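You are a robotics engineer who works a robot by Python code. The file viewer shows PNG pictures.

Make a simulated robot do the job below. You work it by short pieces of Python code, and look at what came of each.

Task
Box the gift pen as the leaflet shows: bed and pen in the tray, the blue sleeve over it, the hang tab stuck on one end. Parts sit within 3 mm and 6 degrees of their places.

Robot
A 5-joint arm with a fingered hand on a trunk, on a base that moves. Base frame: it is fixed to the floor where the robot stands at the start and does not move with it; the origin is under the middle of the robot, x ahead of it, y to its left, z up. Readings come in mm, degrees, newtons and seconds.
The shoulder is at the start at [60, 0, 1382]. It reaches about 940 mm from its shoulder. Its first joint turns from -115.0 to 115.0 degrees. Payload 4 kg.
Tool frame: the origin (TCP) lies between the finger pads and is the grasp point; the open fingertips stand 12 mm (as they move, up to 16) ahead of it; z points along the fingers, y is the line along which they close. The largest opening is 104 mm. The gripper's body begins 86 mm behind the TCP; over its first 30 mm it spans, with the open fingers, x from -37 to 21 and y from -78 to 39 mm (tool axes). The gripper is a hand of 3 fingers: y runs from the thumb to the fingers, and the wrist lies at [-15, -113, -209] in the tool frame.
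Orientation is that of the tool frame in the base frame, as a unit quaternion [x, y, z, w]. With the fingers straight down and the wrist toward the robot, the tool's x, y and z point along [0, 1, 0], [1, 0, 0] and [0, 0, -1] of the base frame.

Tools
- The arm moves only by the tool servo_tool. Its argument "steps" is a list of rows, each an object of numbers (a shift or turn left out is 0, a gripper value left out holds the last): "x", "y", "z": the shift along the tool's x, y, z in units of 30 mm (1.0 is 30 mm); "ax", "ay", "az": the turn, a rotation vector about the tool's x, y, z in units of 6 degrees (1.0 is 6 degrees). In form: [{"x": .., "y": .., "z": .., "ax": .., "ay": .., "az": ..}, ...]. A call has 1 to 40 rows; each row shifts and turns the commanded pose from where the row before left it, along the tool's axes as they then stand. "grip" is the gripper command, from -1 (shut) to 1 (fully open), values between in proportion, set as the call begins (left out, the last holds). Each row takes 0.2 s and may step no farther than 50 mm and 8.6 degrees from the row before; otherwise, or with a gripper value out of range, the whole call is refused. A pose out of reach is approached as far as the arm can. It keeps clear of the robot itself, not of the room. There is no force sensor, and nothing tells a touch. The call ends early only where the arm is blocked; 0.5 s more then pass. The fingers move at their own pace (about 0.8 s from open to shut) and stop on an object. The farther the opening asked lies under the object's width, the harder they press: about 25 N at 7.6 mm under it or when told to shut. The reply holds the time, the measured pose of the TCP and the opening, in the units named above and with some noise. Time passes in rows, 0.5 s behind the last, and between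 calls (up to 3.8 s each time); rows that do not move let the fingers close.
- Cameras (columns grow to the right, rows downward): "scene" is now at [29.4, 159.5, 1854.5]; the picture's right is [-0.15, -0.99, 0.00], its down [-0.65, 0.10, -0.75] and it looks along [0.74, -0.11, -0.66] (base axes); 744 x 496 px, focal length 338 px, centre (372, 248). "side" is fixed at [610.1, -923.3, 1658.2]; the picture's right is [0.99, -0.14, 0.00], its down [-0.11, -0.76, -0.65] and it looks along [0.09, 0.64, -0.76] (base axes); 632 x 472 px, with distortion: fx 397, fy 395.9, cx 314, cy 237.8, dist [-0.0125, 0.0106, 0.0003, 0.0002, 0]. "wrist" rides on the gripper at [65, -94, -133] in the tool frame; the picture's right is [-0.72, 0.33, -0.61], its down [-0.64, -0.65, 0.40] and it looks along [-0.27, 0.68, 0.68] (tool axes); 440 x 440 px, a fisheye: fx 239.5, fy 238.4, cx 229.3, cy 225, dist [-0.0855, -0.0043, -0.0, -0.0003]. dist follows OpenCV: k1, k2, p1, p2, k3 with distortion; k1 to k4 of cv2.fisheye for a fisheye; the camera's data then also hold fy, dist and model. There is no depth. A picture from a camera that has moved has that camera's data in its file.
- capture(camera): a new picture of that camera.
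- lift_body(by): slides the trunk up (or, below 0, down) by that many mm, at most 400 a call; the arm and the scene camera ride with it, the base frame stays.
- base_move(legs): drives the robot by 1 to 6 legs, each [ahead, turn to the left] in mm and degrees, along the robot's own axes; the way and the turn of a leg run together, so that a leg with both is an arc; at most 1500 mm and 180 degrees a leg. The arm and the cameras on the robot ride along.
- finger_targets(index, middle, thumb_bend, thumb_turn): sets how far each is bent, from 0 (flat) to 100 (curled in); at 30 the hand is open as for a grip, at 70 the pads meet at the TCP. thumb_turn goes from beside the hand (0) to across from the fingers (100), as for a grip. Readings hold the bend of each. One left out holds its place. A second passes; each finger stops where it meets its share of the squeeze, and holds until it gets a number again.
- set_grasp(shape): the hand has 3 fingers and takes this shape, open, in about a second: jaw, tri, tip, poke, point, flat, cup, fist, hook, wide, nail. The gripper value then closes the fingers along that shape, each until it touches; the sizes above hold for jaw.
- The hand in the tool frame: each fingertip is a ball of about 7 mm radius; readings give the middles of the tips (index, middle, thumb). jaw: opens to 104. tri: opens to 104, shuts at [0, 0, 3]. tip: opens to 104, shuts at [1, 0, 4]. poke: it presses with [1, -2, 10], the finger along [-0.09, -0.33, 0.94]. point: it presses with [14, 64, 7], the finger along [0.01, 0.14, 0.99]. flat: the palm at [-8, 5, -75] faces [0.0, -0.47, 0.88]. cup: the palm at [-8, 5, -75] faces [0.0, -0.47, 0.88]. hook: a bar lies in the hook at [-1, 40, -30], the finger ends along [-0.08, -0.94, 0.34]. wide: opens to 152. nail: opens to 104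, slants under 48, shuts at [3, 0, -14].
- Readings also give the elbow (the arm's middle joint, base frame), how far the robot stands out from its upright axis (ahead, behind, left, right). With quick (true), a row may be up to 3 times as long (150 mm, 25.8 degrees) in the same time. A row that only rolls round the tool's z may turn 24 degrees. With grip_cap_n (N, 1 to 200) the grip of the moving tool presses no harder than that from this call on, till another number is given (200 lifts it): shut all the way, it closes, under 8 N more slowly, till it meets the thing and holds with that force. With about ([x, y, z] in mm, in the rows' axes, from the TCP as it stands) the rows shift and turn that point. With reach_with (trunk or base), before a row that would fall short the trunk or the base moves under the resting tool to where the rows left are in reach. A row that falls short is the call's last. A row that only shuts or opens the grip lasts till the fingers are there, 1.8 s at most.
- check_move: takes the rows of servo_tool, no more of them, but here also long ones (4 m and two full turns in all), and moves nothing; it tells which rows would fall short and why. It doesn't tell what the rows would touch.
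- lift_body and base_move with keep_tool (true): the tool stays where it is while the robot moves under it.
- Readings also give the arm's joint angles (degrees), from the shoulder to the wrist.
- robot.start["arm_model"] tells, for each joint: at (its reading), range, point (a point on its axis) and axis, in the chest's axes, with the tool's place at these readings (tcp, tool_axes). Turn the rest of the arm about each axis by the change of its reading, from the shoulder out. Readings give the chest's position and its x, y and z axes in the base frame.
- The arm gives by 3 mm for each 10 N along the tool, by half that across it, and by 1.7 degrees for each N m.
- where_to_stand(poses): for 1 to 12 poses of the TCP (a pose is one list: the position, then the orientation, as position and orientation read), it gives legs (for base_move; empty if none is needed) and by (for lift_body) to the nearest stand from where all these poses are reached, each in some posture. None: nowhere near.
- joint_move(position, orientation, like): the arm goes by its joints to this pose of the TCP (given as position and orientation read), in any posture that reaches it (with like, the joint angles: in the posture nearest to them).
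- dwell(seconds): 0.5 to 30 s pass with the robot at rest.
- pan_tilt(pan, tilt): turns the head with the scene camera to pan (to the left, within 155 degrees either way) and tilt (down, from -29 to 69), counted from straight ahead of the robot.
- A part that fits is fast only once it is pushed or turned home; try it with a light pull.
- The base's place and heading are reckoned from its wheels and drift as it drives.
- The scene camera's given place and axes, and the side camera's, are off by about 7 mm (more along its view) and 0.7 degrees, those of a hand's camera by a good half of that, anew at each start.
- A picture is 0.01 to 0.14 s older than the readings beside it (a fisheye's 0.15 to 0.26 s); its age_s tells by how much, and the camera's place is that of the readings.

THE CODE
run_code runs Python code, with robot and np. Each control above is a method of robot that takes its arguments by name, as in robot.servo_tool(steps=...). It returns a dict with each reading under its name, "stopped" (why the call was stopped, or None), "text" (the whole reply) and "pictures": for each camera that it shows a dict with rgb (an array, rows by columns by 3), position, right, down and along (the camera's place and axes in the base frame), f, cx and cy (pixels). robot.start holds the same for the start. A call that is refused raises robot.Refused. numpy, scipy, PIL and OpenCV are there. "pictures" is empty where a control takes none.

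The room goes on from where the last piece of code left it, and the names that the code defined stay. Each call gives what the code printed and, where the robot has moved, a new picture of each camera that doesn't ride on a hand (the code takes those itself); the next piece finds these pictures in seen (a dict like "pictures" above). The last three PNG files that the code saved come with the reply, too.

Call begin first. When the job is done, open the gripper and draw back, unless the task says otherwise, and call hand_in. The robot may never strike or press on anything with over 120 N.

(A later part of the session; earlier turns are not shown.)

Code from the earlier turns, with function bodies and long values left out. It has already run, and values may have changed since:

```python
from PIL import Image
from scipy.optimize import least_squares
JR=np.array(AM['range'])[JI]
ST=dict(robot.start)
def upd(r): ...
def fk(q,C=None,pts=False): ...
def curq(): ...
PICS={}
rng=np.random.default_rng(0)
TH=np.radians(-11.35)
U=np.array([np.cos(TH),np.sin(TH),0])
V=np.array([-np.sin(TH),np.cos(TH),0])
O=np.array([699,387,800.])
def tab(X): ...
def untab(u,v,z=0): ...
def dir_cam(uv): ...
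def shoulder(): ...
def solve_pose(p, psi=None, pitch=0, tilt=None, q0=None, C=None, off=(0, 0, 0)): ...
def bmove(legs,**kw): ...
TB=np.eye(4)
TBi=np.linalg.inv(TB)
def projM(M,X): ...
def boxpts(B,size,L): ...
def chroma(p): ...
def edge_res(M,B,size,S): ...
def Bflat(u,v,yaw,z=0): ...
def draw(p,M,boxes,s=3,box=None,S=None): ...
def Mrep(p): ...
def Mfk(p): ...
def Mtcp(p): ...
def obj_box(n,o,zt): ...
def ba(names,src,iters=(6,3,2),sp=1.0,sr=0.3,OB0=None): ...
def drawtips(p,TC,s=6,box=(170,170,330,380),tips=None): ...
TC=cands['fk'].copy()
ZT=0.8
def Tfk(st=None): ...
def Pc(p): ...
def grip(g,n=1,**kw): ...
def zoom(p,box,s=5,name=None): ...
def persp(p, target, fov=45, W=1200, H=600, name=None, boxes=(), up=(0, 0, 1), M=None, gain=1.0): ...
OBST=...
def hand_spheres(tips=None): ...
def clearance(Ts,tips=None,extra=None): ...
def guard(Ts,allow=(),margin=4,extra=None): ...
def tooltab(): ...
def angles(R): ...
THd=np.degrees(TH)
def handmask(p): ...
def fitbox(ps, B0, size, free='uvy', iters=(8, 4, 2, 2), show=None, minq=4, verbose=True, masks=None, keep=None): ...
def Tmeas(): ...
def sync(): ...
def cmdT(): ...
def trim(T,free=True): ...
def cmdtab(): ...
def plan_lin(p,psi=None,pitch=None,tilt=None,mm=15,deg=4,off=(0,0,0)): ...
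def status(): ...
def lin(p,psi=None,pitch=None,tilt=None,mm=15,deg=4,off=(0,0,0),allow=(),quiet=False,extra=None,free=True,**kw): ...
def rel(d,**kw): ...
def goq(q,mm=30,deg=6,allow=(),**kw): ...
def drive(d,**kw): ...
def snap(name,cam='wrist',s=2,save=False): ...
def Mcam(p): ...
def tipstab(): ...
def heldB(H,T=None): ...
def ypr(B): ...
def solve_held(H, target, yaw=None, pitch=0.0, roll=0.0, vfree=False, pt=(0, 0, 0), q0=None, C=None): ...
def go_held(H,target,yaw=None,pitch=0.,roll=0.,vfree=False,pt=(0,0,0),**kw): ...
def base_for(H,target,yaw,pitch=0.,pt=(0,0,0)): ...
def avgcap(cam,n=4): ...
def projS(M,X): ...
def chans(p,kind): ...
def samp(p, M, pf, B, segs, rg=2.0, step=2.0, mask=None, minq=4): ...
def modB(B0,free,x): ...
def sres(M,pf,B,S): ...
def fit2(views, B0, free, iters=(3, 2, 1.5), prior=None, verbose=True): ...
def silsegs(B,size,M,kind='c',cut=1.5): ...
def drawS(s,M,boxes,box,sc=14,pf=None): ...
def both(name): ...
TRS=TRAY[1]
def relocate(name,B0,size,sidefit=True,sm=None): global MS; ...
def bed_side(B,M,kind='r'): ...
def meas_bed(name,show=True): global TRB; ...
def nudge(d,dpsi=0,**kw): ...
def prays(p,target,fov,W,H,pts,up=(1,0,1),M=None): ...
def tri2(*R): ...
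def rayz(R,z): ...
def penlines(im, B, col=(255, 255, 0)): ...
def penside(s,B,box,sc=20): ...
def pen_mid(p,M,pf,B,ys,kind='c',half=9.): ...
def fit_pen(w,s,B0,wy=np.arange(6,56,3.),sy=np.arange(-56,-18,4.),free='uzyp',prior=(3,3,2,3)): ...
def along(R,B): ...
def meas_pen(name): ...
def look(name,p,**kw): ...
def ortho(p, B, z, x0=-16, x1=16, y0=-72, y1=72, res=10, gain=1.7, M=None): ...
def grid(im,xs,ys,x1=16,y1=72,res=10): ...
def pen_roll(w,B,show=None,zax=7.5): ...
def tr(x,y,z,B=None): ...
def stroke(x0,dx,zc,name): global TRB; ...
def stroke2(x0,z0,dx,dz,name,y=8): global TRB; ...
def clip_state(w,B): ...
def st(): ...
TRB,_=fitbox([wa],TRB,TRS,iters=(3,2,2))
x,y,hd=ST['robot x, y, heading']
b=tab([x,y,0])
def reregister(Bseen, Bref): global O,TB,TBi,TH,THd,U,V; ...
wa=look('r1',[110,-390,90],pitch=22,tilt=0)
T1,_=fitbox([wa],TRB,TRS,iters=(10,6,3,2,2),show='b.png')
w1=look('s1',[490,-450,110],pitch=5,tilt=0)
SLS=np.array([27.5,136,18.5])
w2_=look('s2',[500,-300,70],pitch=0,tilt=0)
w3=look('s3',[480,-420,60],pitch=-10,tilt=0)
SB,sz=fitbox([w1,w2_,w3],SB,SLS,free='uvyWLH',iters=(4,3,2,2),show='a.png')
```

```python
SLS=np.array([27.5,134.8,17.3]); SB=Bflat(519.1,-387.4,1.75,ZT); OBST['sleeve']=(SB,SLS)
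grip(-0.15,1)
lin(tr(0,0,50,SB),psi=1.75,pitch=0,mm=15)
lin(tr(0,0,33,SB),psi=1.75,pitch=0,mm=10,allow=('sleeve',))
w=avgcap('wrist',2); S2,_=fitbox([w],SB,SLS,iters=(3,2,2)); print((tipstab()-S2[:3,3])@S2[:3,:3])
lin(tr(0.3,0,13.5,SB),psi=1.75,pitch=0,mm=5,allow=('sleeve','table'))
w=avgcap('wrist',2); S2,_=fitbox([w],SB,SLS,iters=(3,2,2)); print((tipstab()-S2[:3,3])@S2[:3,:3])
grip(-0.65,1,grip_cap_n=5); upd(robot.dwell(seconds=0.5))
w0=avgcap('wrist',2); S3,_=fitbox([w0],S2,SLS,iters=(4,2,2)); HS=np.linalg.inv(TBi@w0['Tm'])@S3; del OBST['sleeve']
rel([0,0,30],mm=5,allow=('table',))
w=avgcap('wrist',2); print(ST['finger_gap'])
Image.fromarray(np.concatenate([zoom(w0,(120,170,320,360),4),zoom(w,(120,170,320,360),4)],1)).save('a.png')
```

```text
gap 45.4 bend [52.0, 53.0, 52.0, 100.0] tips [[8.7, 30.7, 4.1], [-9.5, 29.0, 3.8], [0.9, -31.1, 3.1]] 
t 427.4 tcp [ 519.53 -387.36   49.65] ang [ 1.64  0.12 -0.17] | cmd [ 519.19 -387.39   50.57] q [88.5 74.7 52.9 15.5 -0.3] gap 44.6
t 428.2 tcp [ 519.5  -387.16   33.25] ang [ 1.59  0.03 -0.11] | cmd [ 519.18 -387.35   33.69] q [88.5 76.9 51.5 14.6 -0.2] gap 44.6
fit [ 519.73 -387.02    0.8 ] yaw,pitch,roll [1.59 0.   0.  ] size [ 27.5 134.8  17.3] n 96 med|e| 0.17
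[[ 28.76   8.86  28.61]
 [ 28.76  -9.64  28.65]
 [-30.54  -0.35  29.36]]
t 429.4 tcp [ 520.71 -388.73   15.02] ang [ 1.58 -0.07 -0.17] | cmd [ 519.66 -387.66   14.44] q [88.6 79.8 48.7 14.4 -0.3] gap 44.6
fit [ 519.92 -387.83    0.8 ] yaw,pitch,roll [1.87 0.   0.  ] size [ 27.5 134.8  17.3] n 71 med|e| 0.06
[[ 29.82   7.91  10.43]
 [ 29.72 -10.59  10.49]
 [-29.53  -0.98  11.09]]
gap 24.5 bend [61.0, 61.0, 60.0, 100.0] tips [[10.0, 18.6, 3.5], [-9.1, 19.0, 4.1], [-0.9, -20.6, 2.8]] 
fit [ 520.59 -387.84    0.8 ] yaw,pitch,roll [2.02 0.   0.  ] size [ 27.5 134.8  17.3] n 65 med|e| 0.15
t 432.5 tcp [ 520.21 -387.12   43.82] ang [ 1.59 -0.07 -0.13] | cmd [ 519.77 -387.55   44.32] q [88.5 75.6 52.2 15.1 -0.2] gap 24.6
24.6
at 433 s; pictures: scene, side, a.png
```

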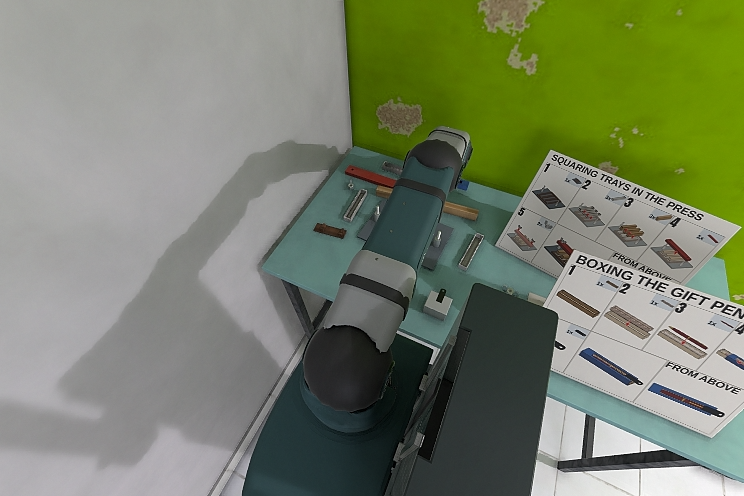

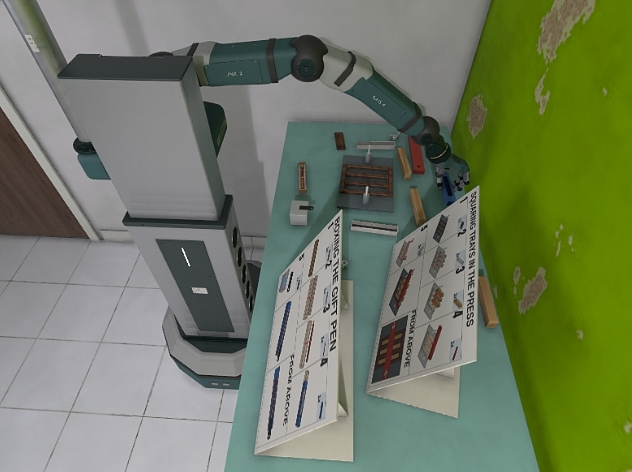

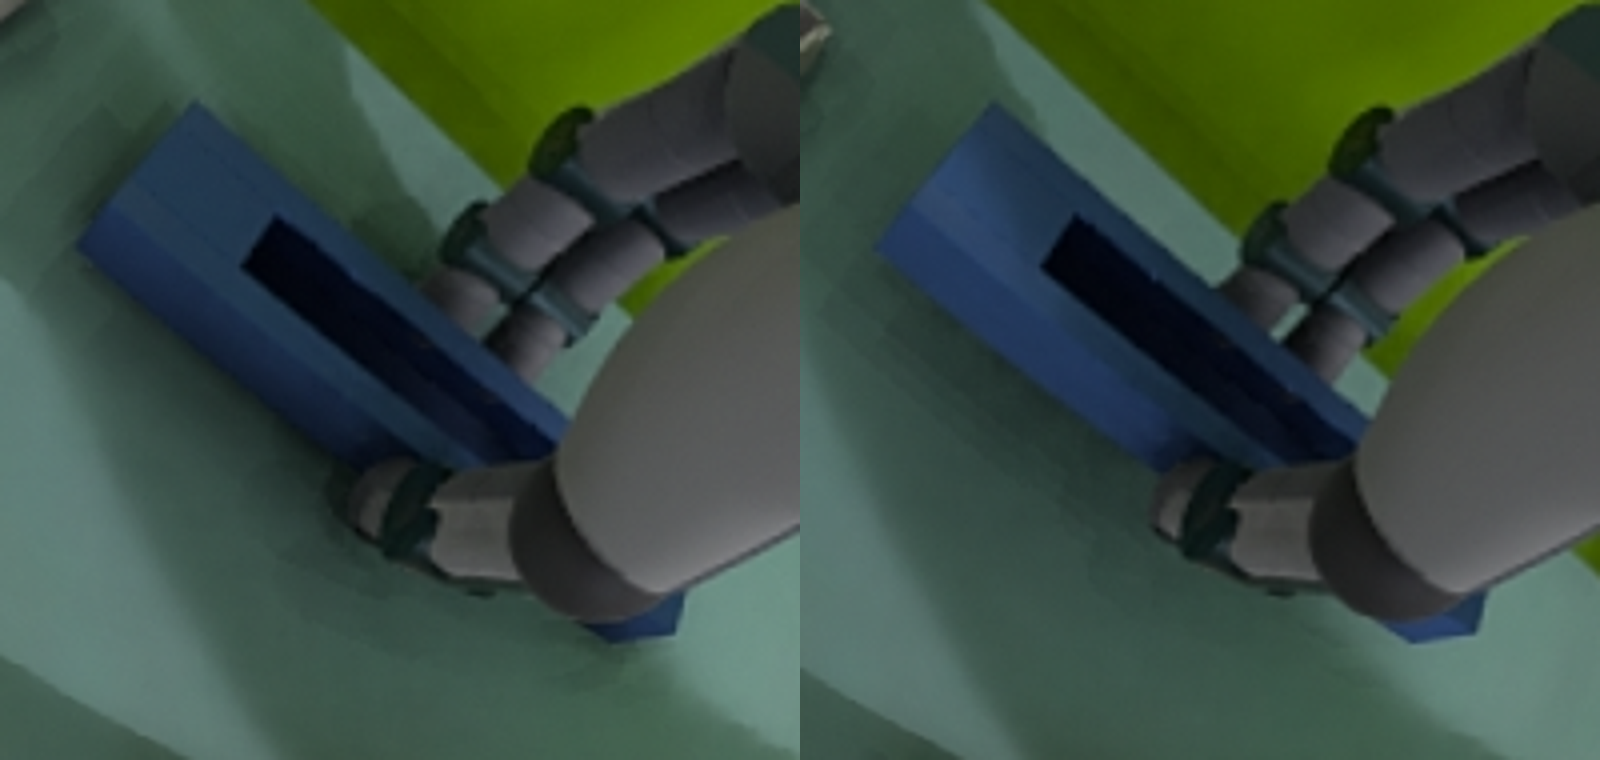

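```python
def held_spheres(H,size):
    r=min(size[0],size[2])/2; P=np.array([[x,y,size[2]/2] for y in np.linspace(-size[1]/2+r,size[1]/2-r,9) for x in(-size[0]/2+r,size[0]/2-r)])
    return np.c_[P@H[:3,:3].T+H[:3,3],np.full(len(P),r*1.1)]
ex=held_spheres(HS,SLS)
rel([-10,0,85],mm=15,extra=ex)
go_held(HS,[145,-390,115],yaw=3.0,vfree=True,mm=20,extra=ex)
go_held(HS,[142,-390,10],yaw=3.0,vfree=True,mm=12,extra=ex)
go_held(HS,[142,-390,ZT+0.3],yaw=3.0,vfree=True,mm=3,allow=('table',),free=False)
grip(-0.2,2)
Bx=heldB(HS)
rel([0,0,60],mm=10,allow=('table',))
w,s=both('s4'); SB,_=fitbox([w],Bflat(Bx[0,3],Bx[1,3],3,ZT),SLS,iters=(4,2,2)); OBST['sleeve']=(SB,SLS)
zoom(s,(280,150,345,225),14,'a.png');
```

```text
t 434.3 tcp [ 509.57 -387.03  128.45] ang [ 1.59  0.03 -0.11] | cmd [ 509.73 -387.45  129.15] q [88.5 63.2 62.1 17.7 -0.2] gap 24.3
held -> [ 145.  -389.9  115. ] [ 3.  0. -0.]
t 438.5 tcp [ 145.26 -391.53  129.04] ang [ 2.61 -0.2  -0.3 ] | cmd [ 145.2  -390.92  128.72] q [ 87.7  25.2 146.5 -28.9  -0.5] gap 23.3
held -> [ 142.   -390.09   10.  ] [ 3.  0. -0.]
t 440.8 tcp [ 141.85 -390.63   23.95] ang [ 2.71 -0.01 -0.27] | cmd [ 142.12 -390.89   23.7 ] q [ 87.6  48.5 140.  -45.5  -0.4] gap 23.3
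held -> [ 142.   -389.95    1.1 ] [3. 0. 0.]
t 441.7 tcp [ 141.99 -390.87   14.18] ang [ 2.69 -0.07 -0.31] | cmd [ 142.19 -390.82   14.74] q [ 87.7  50.5 139.1 -46.7  -0.5] gap 22.8
gap 41.4 bend [54.0, 53.0, 54.0, 100.0] tips [[8.8, 28.4, 4.4], [-8.6, 28.5, 3.4], [0.2, -29.7, 3.9]] 
t 444.7 tcp [ 142.06 -390.96   75.3 ] ang [ 2.64 -0.07 -0.31] | cmd [ 142.16 -390.85   74.85] q [ 87.7  37.1 144.4 -38.6  -0.5] gap 41.4
fit [ 142.27 -389.6     0.8 ] yaw,pitch,roll [2.3 0.  0. ] size [ 27.5 134.8  17.3] n 105 med|e| 0.21
at 445 s; pictures: scene, side, a.png
```

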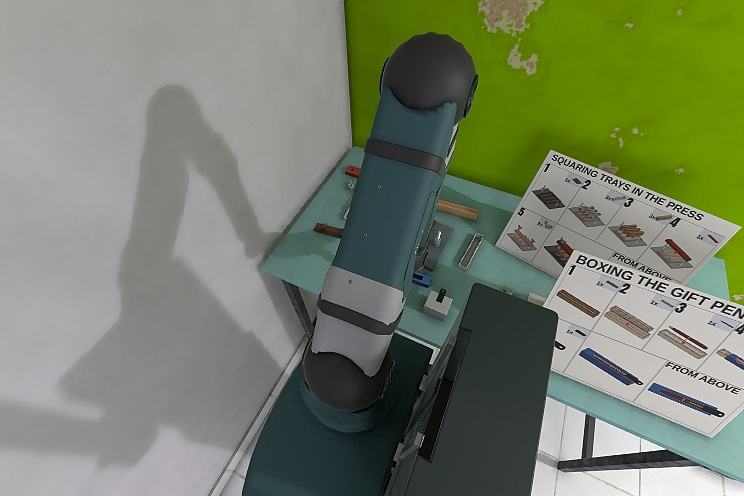

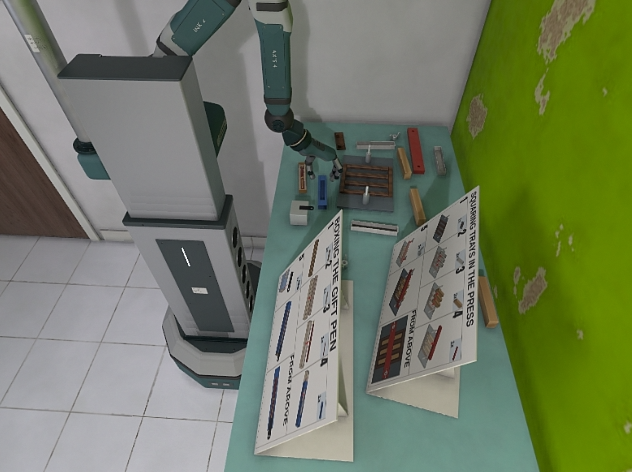

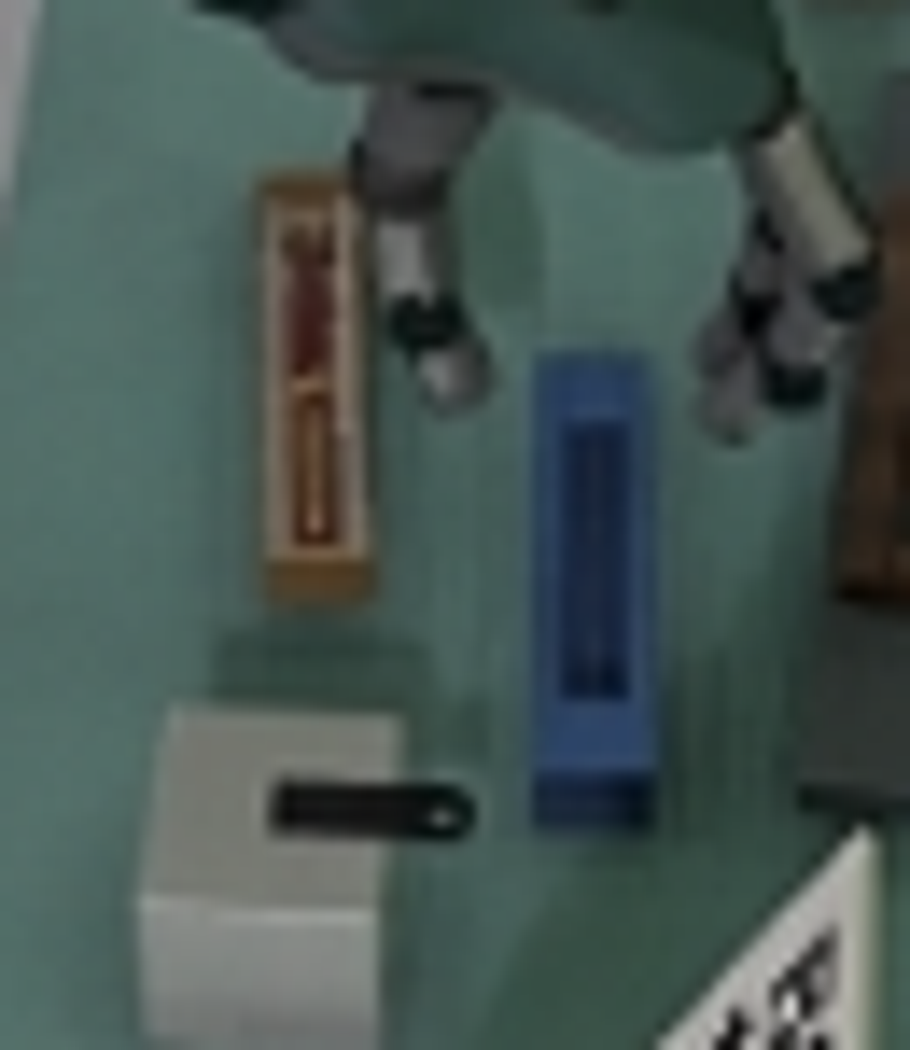

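```python
lin([170,-390,170],pitch=0,tilt=0,mm=25)
upd(robot.lift_body(by=190)); sync()
x,y,hd=ST['robot x, y, heading']; b=tab([x,y,0]); print(b,hd-THd)
bmove([[0,-90],[float(-470-b[0]),0],[0,float(90+90-(hd-THd))]])
upd(robot.dwell(seconds=0.5)); sync()
upd(robot.lift_body(by=-130)); sync(); status()
wa=look('r2',[110,-390,90],pitch=22,tilt=0)
T1,_=fitbox([wa],TRB,TRS,iters=(10,6,3,2,2)); reregister(T1,TRB); status()
SB,_=fitbox([wa],SB,SLS,iters=(4,2,2)); OBST['sleeve']=(SB,SLS)
x,y,hd=ST['robot x, y, heading']; print(tab([x,y,0]),hd-THd,tab(shoulder()))
zoom(wa,(40,100,400,420),3,'a.png');
```

```text
t 446.6 tcp [ 169.65 -390.48  171.2 ] ang [ 2.64  0.   -0.31] | cmd [ 169.93 -390.1   170.24] q [ 87.7  18.  143.  -18.   -0.5] gap 41.4
[-233.83 -481.83 -800.  ] 89.98584793240165
base tab [-469.18 -476.38] hd 89.18584793240166 shoulder [-466.16 -414.85  580.61] tcp [ -63.65 -390.83  360.4 ]
t 461.6 tcp [ -62.59 -390.09  231.65] ang [ 1.42  0.   -0.13] | cmd [ -62.59 -390.09  231.65] q [ 87.8  17.9 143.  -17.9  -0.2] gap 41.4
t 464.0 tcp [ 111.07 -391.29   88.86] ang [ 1.03 22.   -0.1 ] | cmd [ 110.54 -390.65   89.43] q [88.3 60.  84.  21.  -0.2] gap 41.4
fit [  76.82 -326.38    0.8 ] yaw,pitch,roll [4.95 0.   0.  ] size [ 24.  134.3  15.1] n 150 med|e| 0.22
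frame moved [ 3.65 -1.98  0.  ] -0.34381546031913535
t 464.5 tcp [ 107.19 -388.94   88.39] ang [ 1.37 21.89 -0.09] | cmd [ 107.27 -388.46   89.43] q [88.3 59.9 84.2 20.8 -0.2] gap 41.4
fit [ 141.25 -390.94    0.8 ] yaw,pitch,roll [2.46 0.   0.  ] size [ 27.5 134.8  17.3] n 110 med|e| 0.2
[-471.92 -477.67 -800.  ] 89.42966339272078 [-470.3  -415.73  453.1 ]
at 464 s; pictures: scene, side, a.png
```

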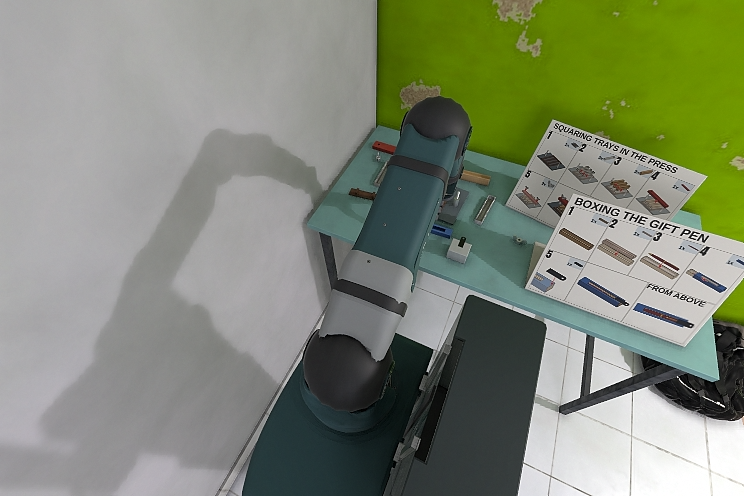

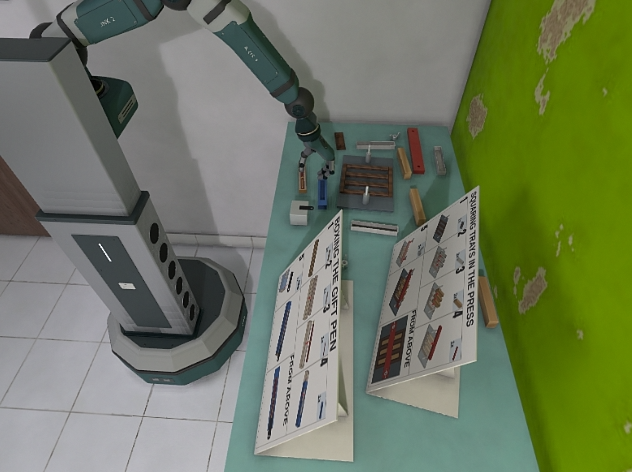

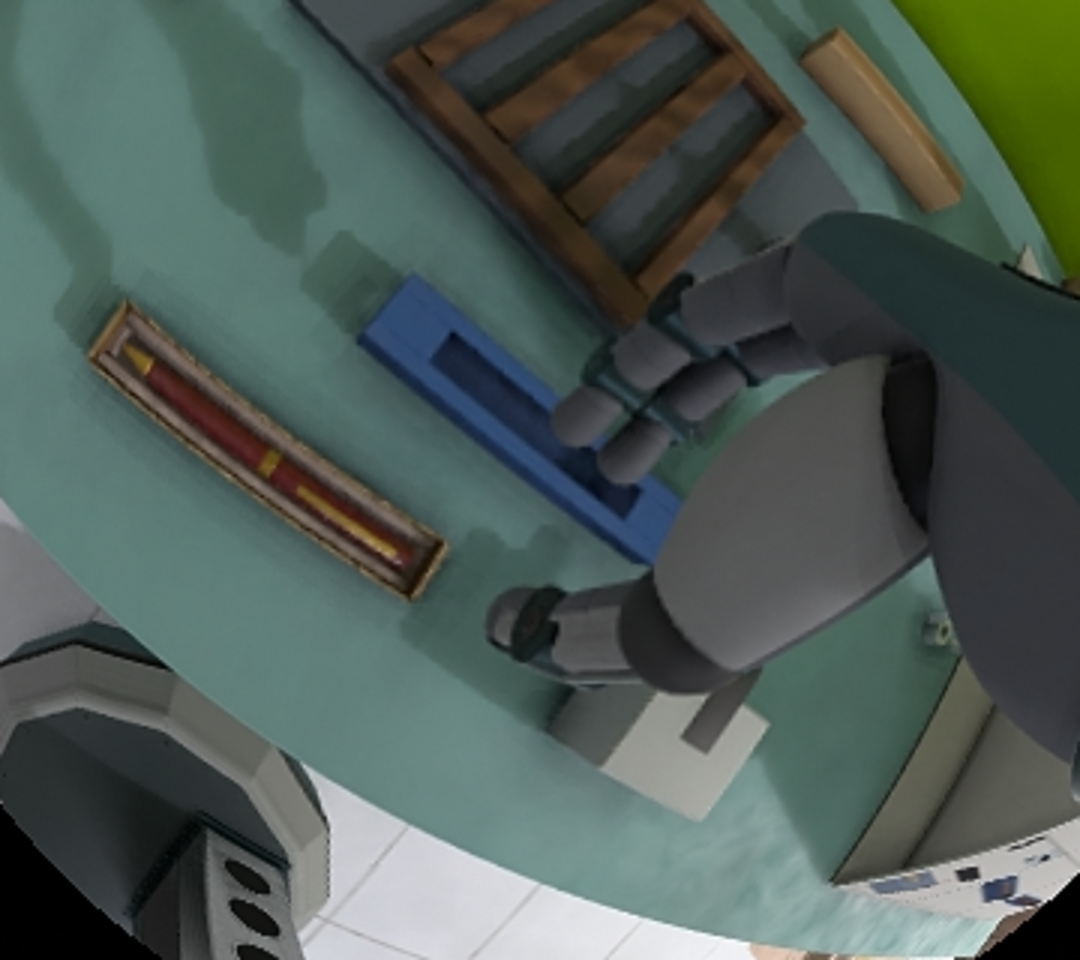

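```python
def find_view(target,campos,uvs=((150,170),(110,230),(130,300),(200,130)),n=10,margin=10,wpos=0.6):
    out=[]; target=np.array(target,float); campos=np.array(campos,float)
    for uv in uvs:
        dc=dir_cam(uv)
        def f(q):
            T=fk(q); M=TBi@T@TC; d=target-M[:3,3]; d=d/np.linalg.norm(d); c=np.array(list(clearance([T]).values()))
            return np.r_[(M[:3,3]-campos)*wpos,(M[:3,:3]@dc-d)*120,np.minimum(c-margin-3,0)*5]
        for k in range(n):
            q0=curq()+np.array([rng.uniform(-15,5),rng.uniform(-10,20),rng.uniform(-10,20),rng.uniform(-90,20),rng.uniform(-130,60)])
            s=least_squares(f,np.clip(q0,JR[:,0]+4,JR[:,1]-4),bounds=(JR[:,0]+3,JR[:,1]-3),max_nfev=40); out.append((s.cost,s.x))
    out.sort(key=lambda a:a[0]); res=[]
    for c,q in out:
        if not any(np.abs(q-r[1]).max()<5 for r in res): res.append((c,q))
    for c,q in res[:5]:
        T=fk(q); M=TBi@T@TC; cl=clearance([T]); k=min(cl,key=cl.get); print(round(c),q,'cam',M[:3,3],'tcp',(TBi@T)[:3,3],'uv',projM(M,target[None])[0],k,round(cl[k],1))
    return res
mouth=tr(0,67,9,SB); res=find_view(mouth,mouth+[-15,95,45],n=4)
```

```text
1519 [ 79.51  80.42  78.59 -52.43 -50.91] cam [  71.4  -294.2    51.76] tcp [ 240.58 -309.34   55.15] uv [100.6  328.45] plate 12.5
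1802 [ 79.83  80.9   74.72 -44.27 -63.52] cam [  83.68 -314.5    51.67] tcp [ 253.52 -318.29   49.26] uv [ 82.08 255.09] plate 12.6
1879 [ 78.32  78.57  76.37 -39.34 -69.32] cam [  76.9  -309.84   64.65] tcp [ 246.22 -303.05   52.54] uv [ 73.38 255.94] plate 12.5
2166 [ 82.92  72.82  85.83 -35.14 -15.12] cam [  54.09 -284.78  113.1 ] tcp [ 199.03 -333.69   39.19] uv [152.9 320.9] plate 11.9
2491 [ 77.44  81.2   75.47 -45.56 -90.1 ] cam [  84.36 -331.27   52.37] tcp [ 250.94 -298.41   58.27] uv [101.22 172.77] plate 12.5
at 464 s; pictures: none, as the robot has not moved
```

```python
res=find_view(mouth,[85,-235,70],uvs=((120,330),(150,370),(200,395)),n=3,wpos=1.5)
```

```text
701 [ 78.77  82.61  77.55 -61.6  -16.76] cam [  73.96 -242.9    72.69] tcp [ 240.2  -277.31   65.9 ] uv [197.69 443.2 ] plate 12.4
1024 [ 78.17  79.5   78.79 -52.45 -28.86] cam [  71.72 -250.62   75.39] tcp [ 238.79 -278.16   61.43] uv [151.23 423.24] plate 12.4
2042 [ 71.03  78.78  70.22 -23.86 -71.01] cam [  70.7  -240.11   80.18] tcp [ 233.52 -211.39   41.08] uv [ 46.32 379.95] plate 11.5
8551 [  63.53   97.2    32.4   105.67 -168.5 ] cam [  82.87 -243.34  118.27] tcp [ -52.83 -237.19   16.23] uv [-1861.61   746.32] table 11.2
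17654 [ 78.92  77.61  72.85 -15.05 -13.67] cam [  72.96 -241.76  107.04] tcp [ 201.95 -284.34    5.  ] uv [221.02 373.91] plate -12.9
at 464 s; pictures: none, as the robot has not moved
```

```python
qv=res[1][1]+np.array([0,-2.5,-1,8,0]); T=fk(qv); print(clearance([T]),projM(TBi@T@TC,mouth[None]),(TBi@T@TC)[:3,3])
qa=qv+np.array([0,-12,3,5,0])
goq(qa); goq(qv,mm=12); upd(robot.dwell(seconds=0.5)); w=avgcap('wrist',4); PICS['mouth']=w
S2,sz=fitbox([w],SB,SLS,free='uvyWH',iters=(4,3,2,2))
persp(w,mouth,28,1200,900,'a.png',gain=2.5); persp(w,mouth,28,1200,900,'b.png',gain=2.5,boxes=[(S2,sz)]);
```

```text
{'table': 44.97340123405553, 'block': 153.40377498664404, 'tab': 171.682912231188, 'plate': 22.973401234055533, 'post1': 6.1154707607357155, 'post2': 128.16858431732706, 'pen': 116.52340076518938, 'gray1': 105.05806847126071, 'gray2': 230.476608511279, 'wood1': 116.5300467402811, 'wood2': 174.3881635514464, 'red': 162.30468150899486, 'wall': 247.27432247946848, 'backwall': 319.753251460624, 'leaf1': 357.03599782568176, 'leaf2': 339.2758526329383, 'tray': 59.259052403183375, 'gray3': 233.2903488190567, 'sleeve': 65.97472234808257} [[121.83 424.13]] [  82.04 -248.56   96.69]
t 467.4 tcp [ 284.78 -268.11  187.4 ] ang [ 37.78 -29.76 -32.24] | cmd [ 284.78 -268.11  187.4 ] q [ 78.1  64.9  80.6 -38.8 -28.9] gap 41.7
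t 470.0 tcp [ 248.38 -274.81   71.08] ang [ 36.69 -26.76 -30.22] | cmd [ 248.38 -274.81   71.08] q [ 78.1  76.9  77.8 -44.5 -28.6] gap 41.7
fit [ 141.17 -390.23    0.8 ] yaw,pitch,roll [2.17 0.   0.  ] size [ 27.47 134.8   17.85] n 17 med|e| 0.03
at 471 s; pictures: scene, side, a.png, b.png
```

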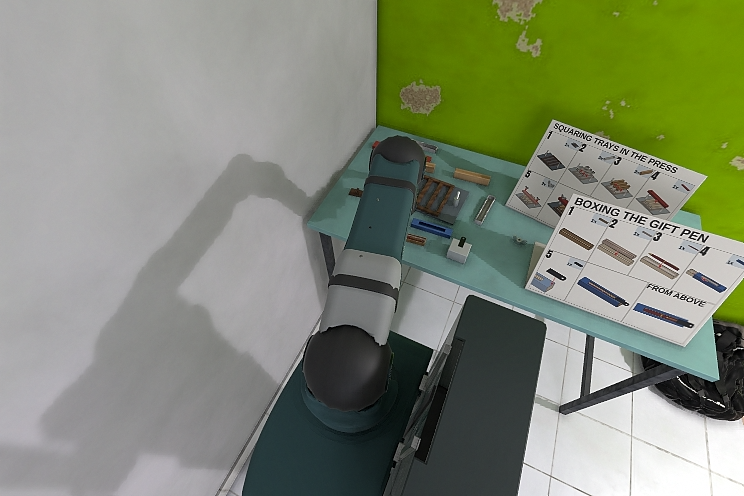

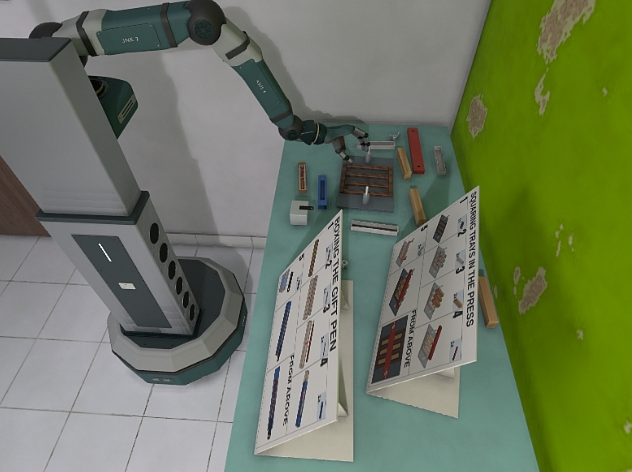

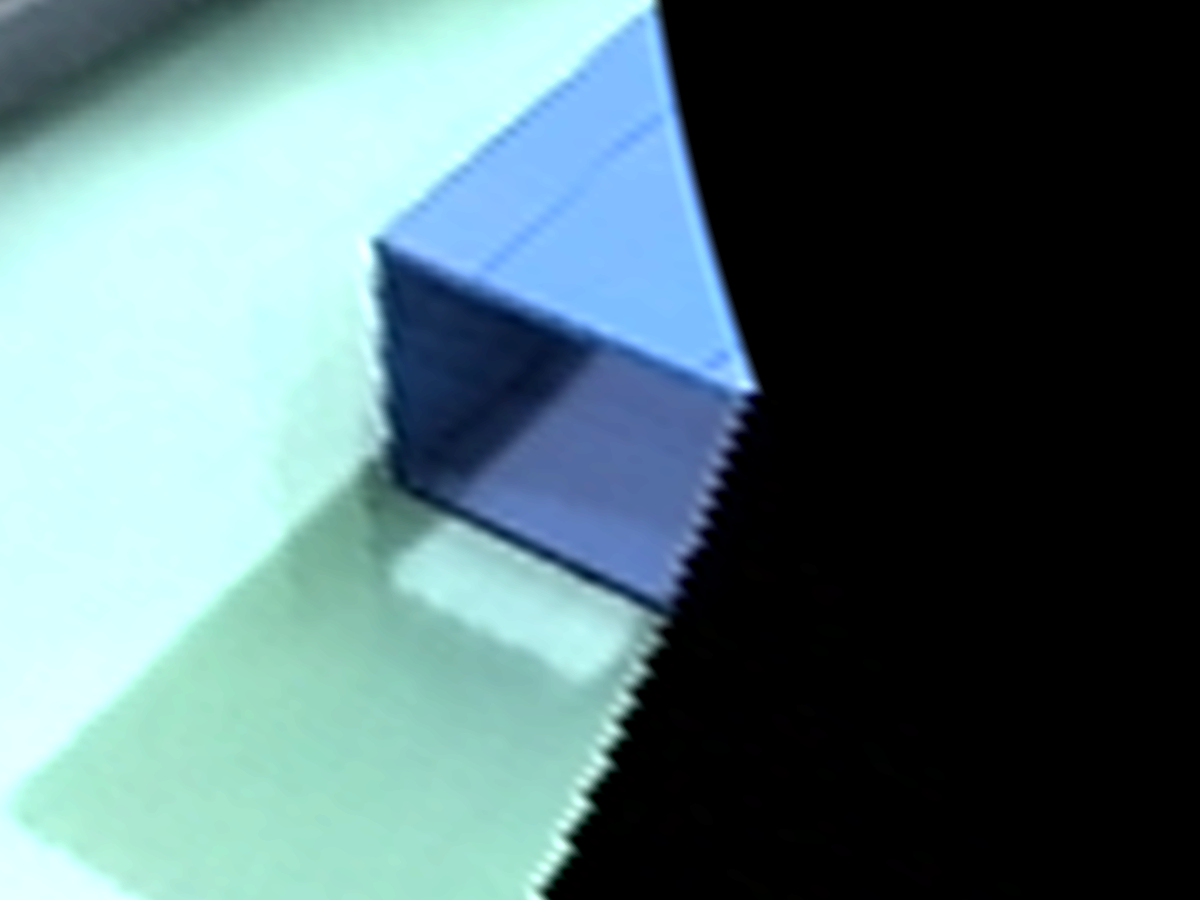

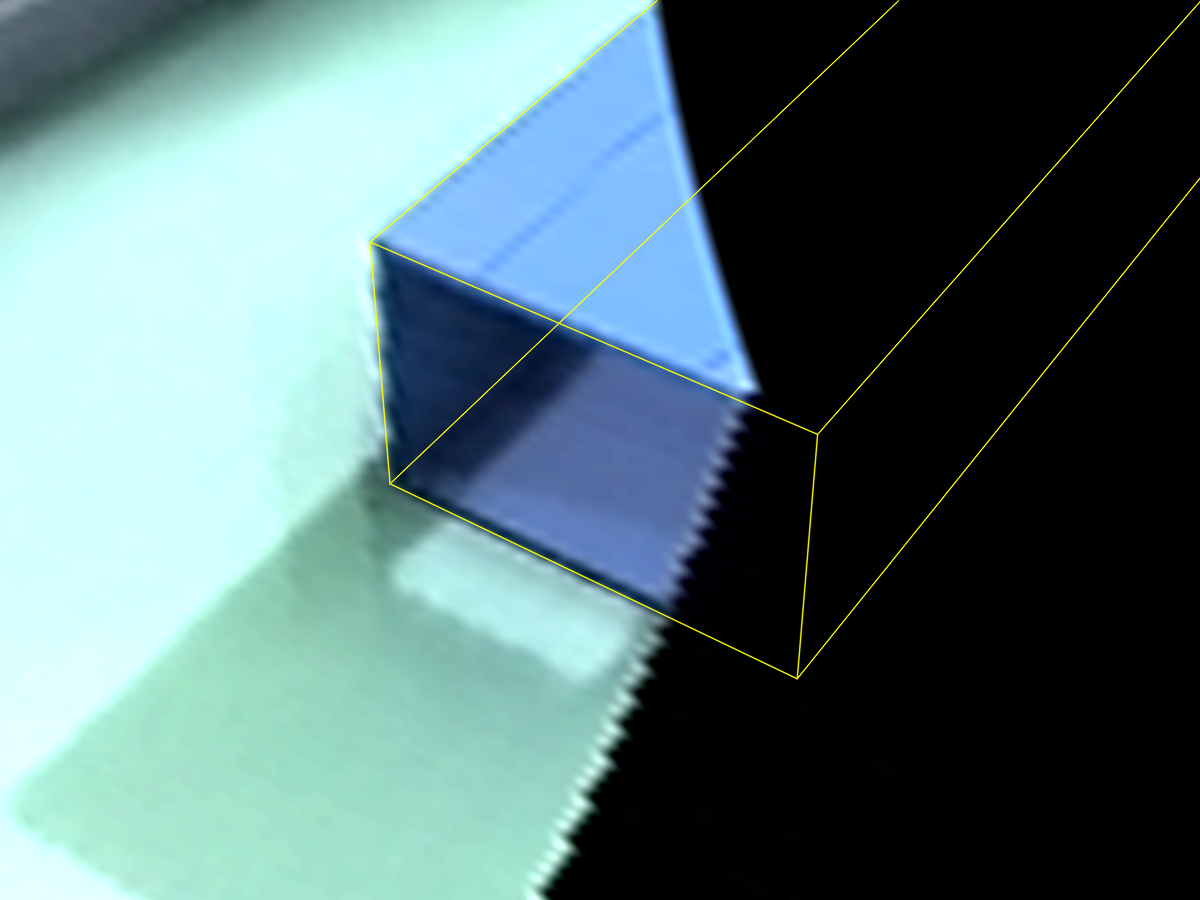

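```python
goq(qa,mm=15)
q,_,e=solve_pose(untab(150,-380,170),tilt=0,pitch=0); goq(q)
k1=look('k1',[95,-545,125],pitch=15,tilt=0); k2=look('k2',[120,-555,120],pitch=30,tilt=0); k3=look('k3',[40,-440,95],pitch=5,tilt=0)
BK,BKS=fitbox([k1,k2],Bflat(75,-498,-1,ZT),[48,58,51],free='uvyWLH',iters=(8,5,3,2,2))
Image.fromarray(np.concatenate([persp(k,(85,-498,35),35,700,700,boxes=[(BK,BKS)],up=(1,0,1),gain=1.3) for k in (k1,k2)],1)).save('a.png')
persp(k3,(85,-498,35),35,700,700,'b.png',boxes=[(BK,BKS)],up=(1,0,1),gain=1.3);
```

```text
t 472.8 tcp [ 282.63 -268.51  185.09] ang [ 38.09 -30.01 -32.73] | cmd [ 282.63 -268.51  185.09] q [ 78.1  65.1  81.  -39.8 -29.2] gap 41.7
t 475.1 tcp [ 150.03 -379.49  168.83] ang [ 1.49 -0.17  0.35] | cmd [ 150.03 -379.49  168.83] q [87.5 48.2 97.9 -3.3  0.6] gap 41.7
t 477.0 tcp [  95.97 -546.19  126.65] ang [-14.3   14.9   -0.09] | cmd [  95.48 -545.6   125.82] q [103.9  52.7  92.7  12.5  -0.2] gap 41.7
t 478.7 tcp [ 119.94 -555.22  121.29] ang [-14.57  30.33  -0.02] | cmd [ 119.98 -555.07  120.43] q [104.2  64.7  66.4  42.2  -0.2] gap 41.7
t 481.2 tcp [  39.29 -440.34   95.32] ang [-4.34  5.01 -0.01] | cmd [  39.82 -440.09   95.08] q [ 93.9  49.5 114.8 -16.3  -0.1] gap 41.7
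fit [  77.84 -497.99    0.8 ] yaw,pitch,roll [-1.99  0.    0.  ] size [48.08 58.77 47.82] n 183 med|e| 0.31
at 482 s; pictures: scene, side, a.png, b.png
```

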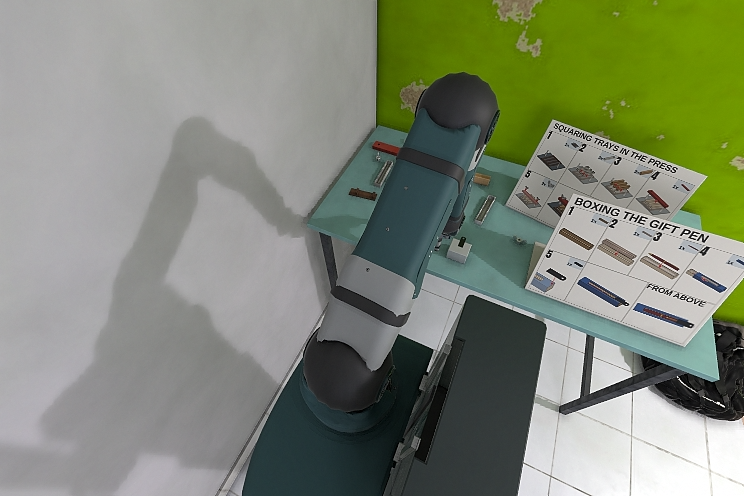

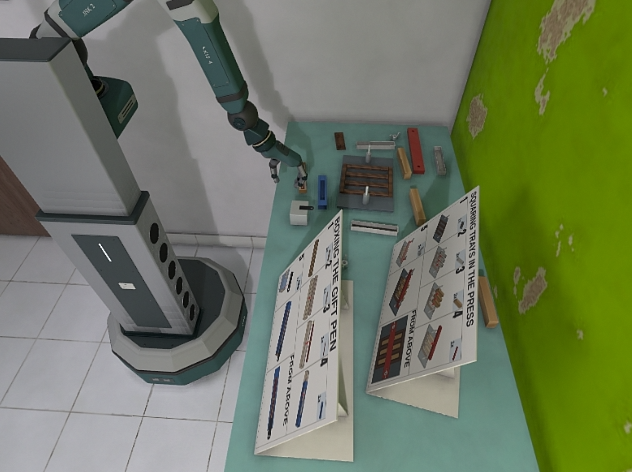

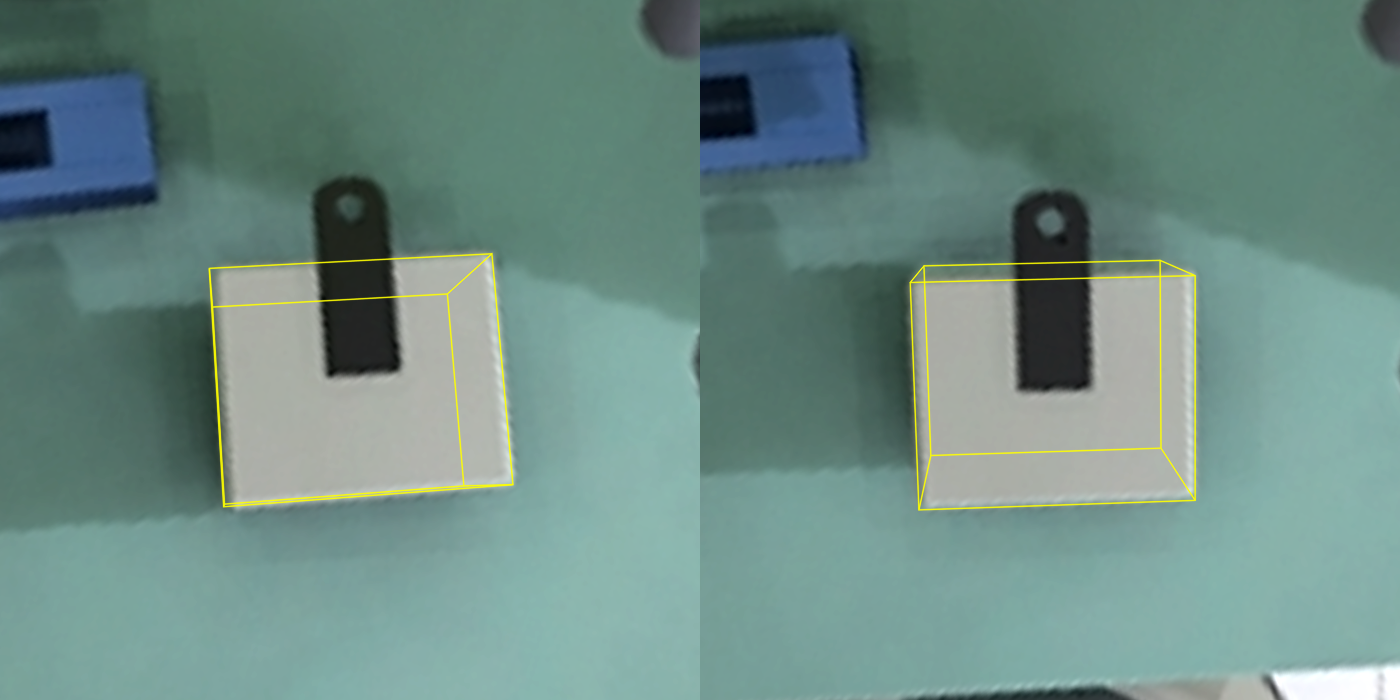

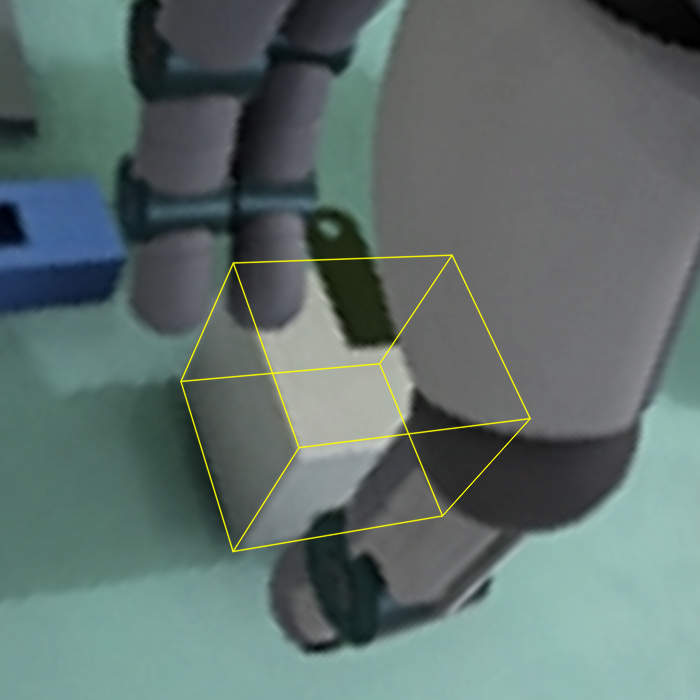

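```python
BK=Bflat(77.8,-498,-2,ZT); BKS=np.array([48,58.8,48.5]); OBST['block']=(BK,BKS); OBST['tab']=(Bflat(99,-498,-2,ZT+48.5),[42,16,3])
def pick(name,B,size,y=0,zc=13.0,g_open=-0.3,g_close=-0.72,cap=6,lift=20):
    yaw=ypr(B)[0]; OBST[name]=(B,size)
    grip(g_open,1)
    lin(tr(0,y,55,B),psi=yaw,pitch=0,mm=20,quiet=True); lin(tr(0,y,32,B),psi=yaw,pitch=0,mm=10,allow=(name,),quiet=True)
    w=avgcap('wrist',2); B2,_=fitbox([w],B,size,iters=(3,2,2)); Bm=B.copy(); Bm[:2,3]=(B[:2,3]+B2[:2,3])/2
    lin(tr(0.8,y,zc,Bm),psi=yaw,pitch=0,mm=5,allow=(name,'table'))
    w=avgcap('wrist',2); B2,_=fitbox([w],Bm,size,iters=(3,2,2)); print((tipstab()-B2[:3,3])@B2[:3,:3])
    grip(g_close,1,grip_cap_n=cap); upd(robot.dwell(seconds=0.5))
    w0=avgcap('wrist',2); B3,_=fitbox([w0],B2,size,iters=(4,2,2)); H=np.linalg.inv(TBi@w0['Tm'])@B3; del OBST[name]
    rel([0,0,lift],mm=4,allow=('table',))
    w=avgcap('wrist',2); Image.fromarray(np.concatenate([zoom(w0,(120,170,320,360),3),zoom(w,(120,170,320,360),3)],1)).save('c.png')
    return H
def place(name,H,size,uv,yaw,g_open=-0.3,vfree=False):
    ex=held_spheres(H,size)
    go_held(H,[uv[0],uv[1],10],yaw=yaw,pitch=0. if vfree else None,vfree=vfree,mm=8)
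    go_held(H,[uv[0],uv[1],ZT+0.2],yaw=yaw,pitch=0. if vfree else None,vfree=vfree,mm=3,allow=('table',),free=False)
    Bx=heldB(H); grip(g_open,2); rel([0,0,55],mm=8,allow=('table',),quiet=True)
    w=avgcap('wrist',2); B,_=fitbox([w],Bflat(Bx[0,3],Bx[1,3],yaw,ZT),size,iters=(5,3,2,2)); OBST[name]=(B,size); return B
HT=pick('tray',TRB,TRS)
d=base_for(HT,[86,-235,15],-2.0); print(d,tab(shoulder())[1]+d)
```

```text
gap 35.6 bend [56.0, 56.0, 56.0, 100.0] tips [[9.6, 24.4, 3.8], [-9.0, 25.3, 3.9], [0.1, -24.2, 3.2]] 
fit [  71.07 -324.01    0.8 ] yaw,pitch,roll [4.67 0.   0.  ] size [ 24.  134.3  15.1] n 95 med|e| 0.25
t 486.6 tcp [  72.93 -323.98   13.24] ang [5.24 0.07 1.89] | cmd [  72.92 -324.1    13.69] q [ 81.7  65.3 102.4 -24.7   3.1] gap 36.4
fit [  72.84 -323.39    0.8 ] yaw,pitch,roll [4.89 0.   0.  ] size [ 24.  134.3  15.1] n 73 med|e| 0.16
[[ 24.38   9.28   8.93]
 [ 25.39  -9.3    8.21]
 [-25.56  -0.75   9.36]]
gap 24.0 bend [62.0, 62.0, 61.0, 100.0] tips [[8.1, 18.7, 4.0], [-9.9, 17.6, 2.9], [-0.2, -17.7, 2.0]] 
fit [  72.95 -323.37    0.8 ] yaw,pitch,roll [4.8 0.  0. ] size [ 24.  134.3  15.1] n 66 med|e| 0.19
t 489.8 tcp [  73.14 -324.12   33.32] ang [5.24 0.07 1.89] | cmd [  72.97 -324.1    33.61] q [ 81.7  62.2 104.3 -23.5   3.1] gap 23.0
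153.3361536538897 -262.437576454727
at 490 s; pictures: scene, side, c.png
```

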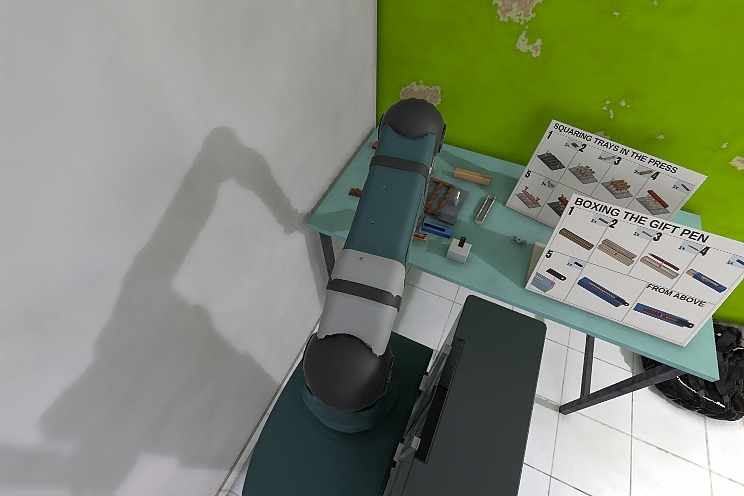

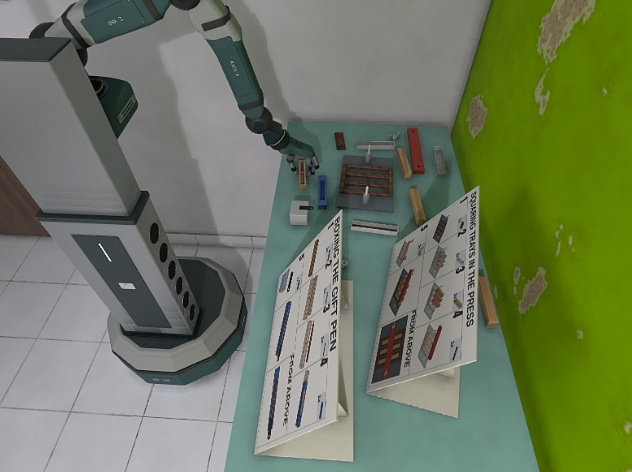

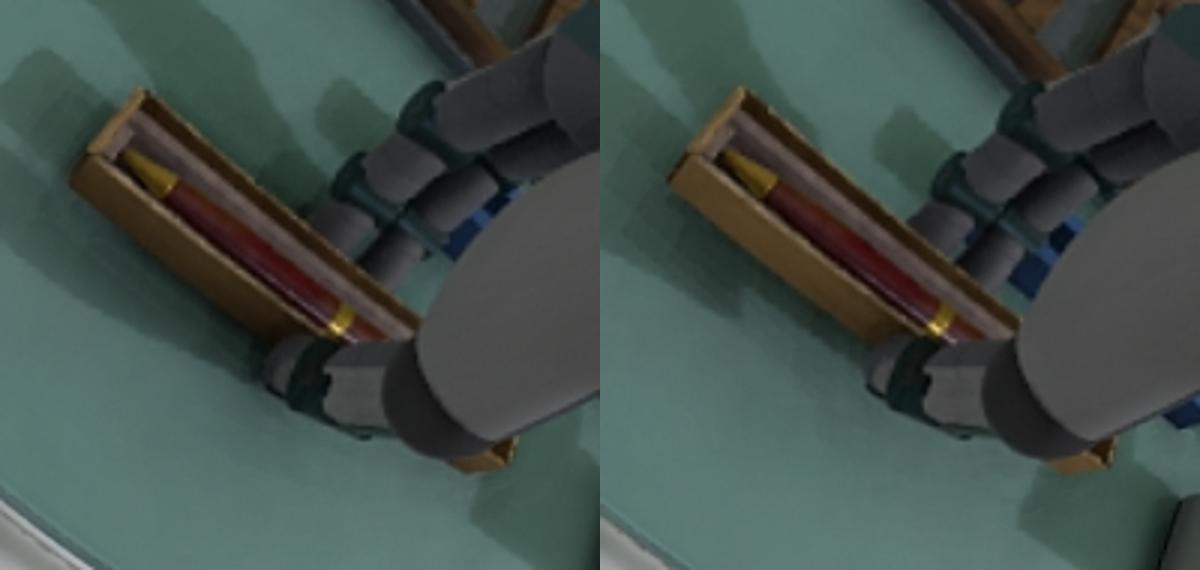

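```python
import inspect
status()
print(OBST.keys())
print(np.round(heldB(HT,Tmeas()),2) if True else None)
print(base_for(HT,[86,-235,15],-2.0))
```

```text
[((np.float64(-12.0), np.float64(65.15), 0), (np.float64(-12.0), np.float64(-65.15), 0), 'c'), ((np.float64(-12.0), np.float64(-67.15), 1.5), (np.float64(-12.0), np.float64(-67.15), np.float64(13.6)), 'c'), ((np.float64(-11.0), np.float64(67.15), np.float64(15.1)), (np.float64(6.0), np.float64(67.15), np.float64(15.1)), 'c'), ((np.float64(-12.0), np.float64(67.15), 1.5), (np.float64(-12.0), np.float64(67.15), np.float64(13.6)), 'c')] 'list' object has no attribute '__name__'
t 489.8 tcp [  73.14 -324.12   33.32] ang [5.24 0.07 1.89] | cmd [  72.97 -324.1    33.61] q [ 81.7  62.2 104.3 -23.5   3.1] gap 23.0
dict_keys(['table', 'block', 'tab', 'plate', 'post1', 'post2', 'pen', 'gray1', 'gray2', 'wood1', 'wood2', 'red', 'wall', 'backwall', 'leaf1', 'leaf2', 'gray3', 'sleeve'])
[[  0.99   0.11   0.   709.34]
 [ -0.11   0.99  -0.    53.53]
 [ -0.    -0.     1.   820.89]
 [  0.     0.     0.     1.  ]]
153.3361536538897
at 490 s; pictures: none, as the robot has not moved
```

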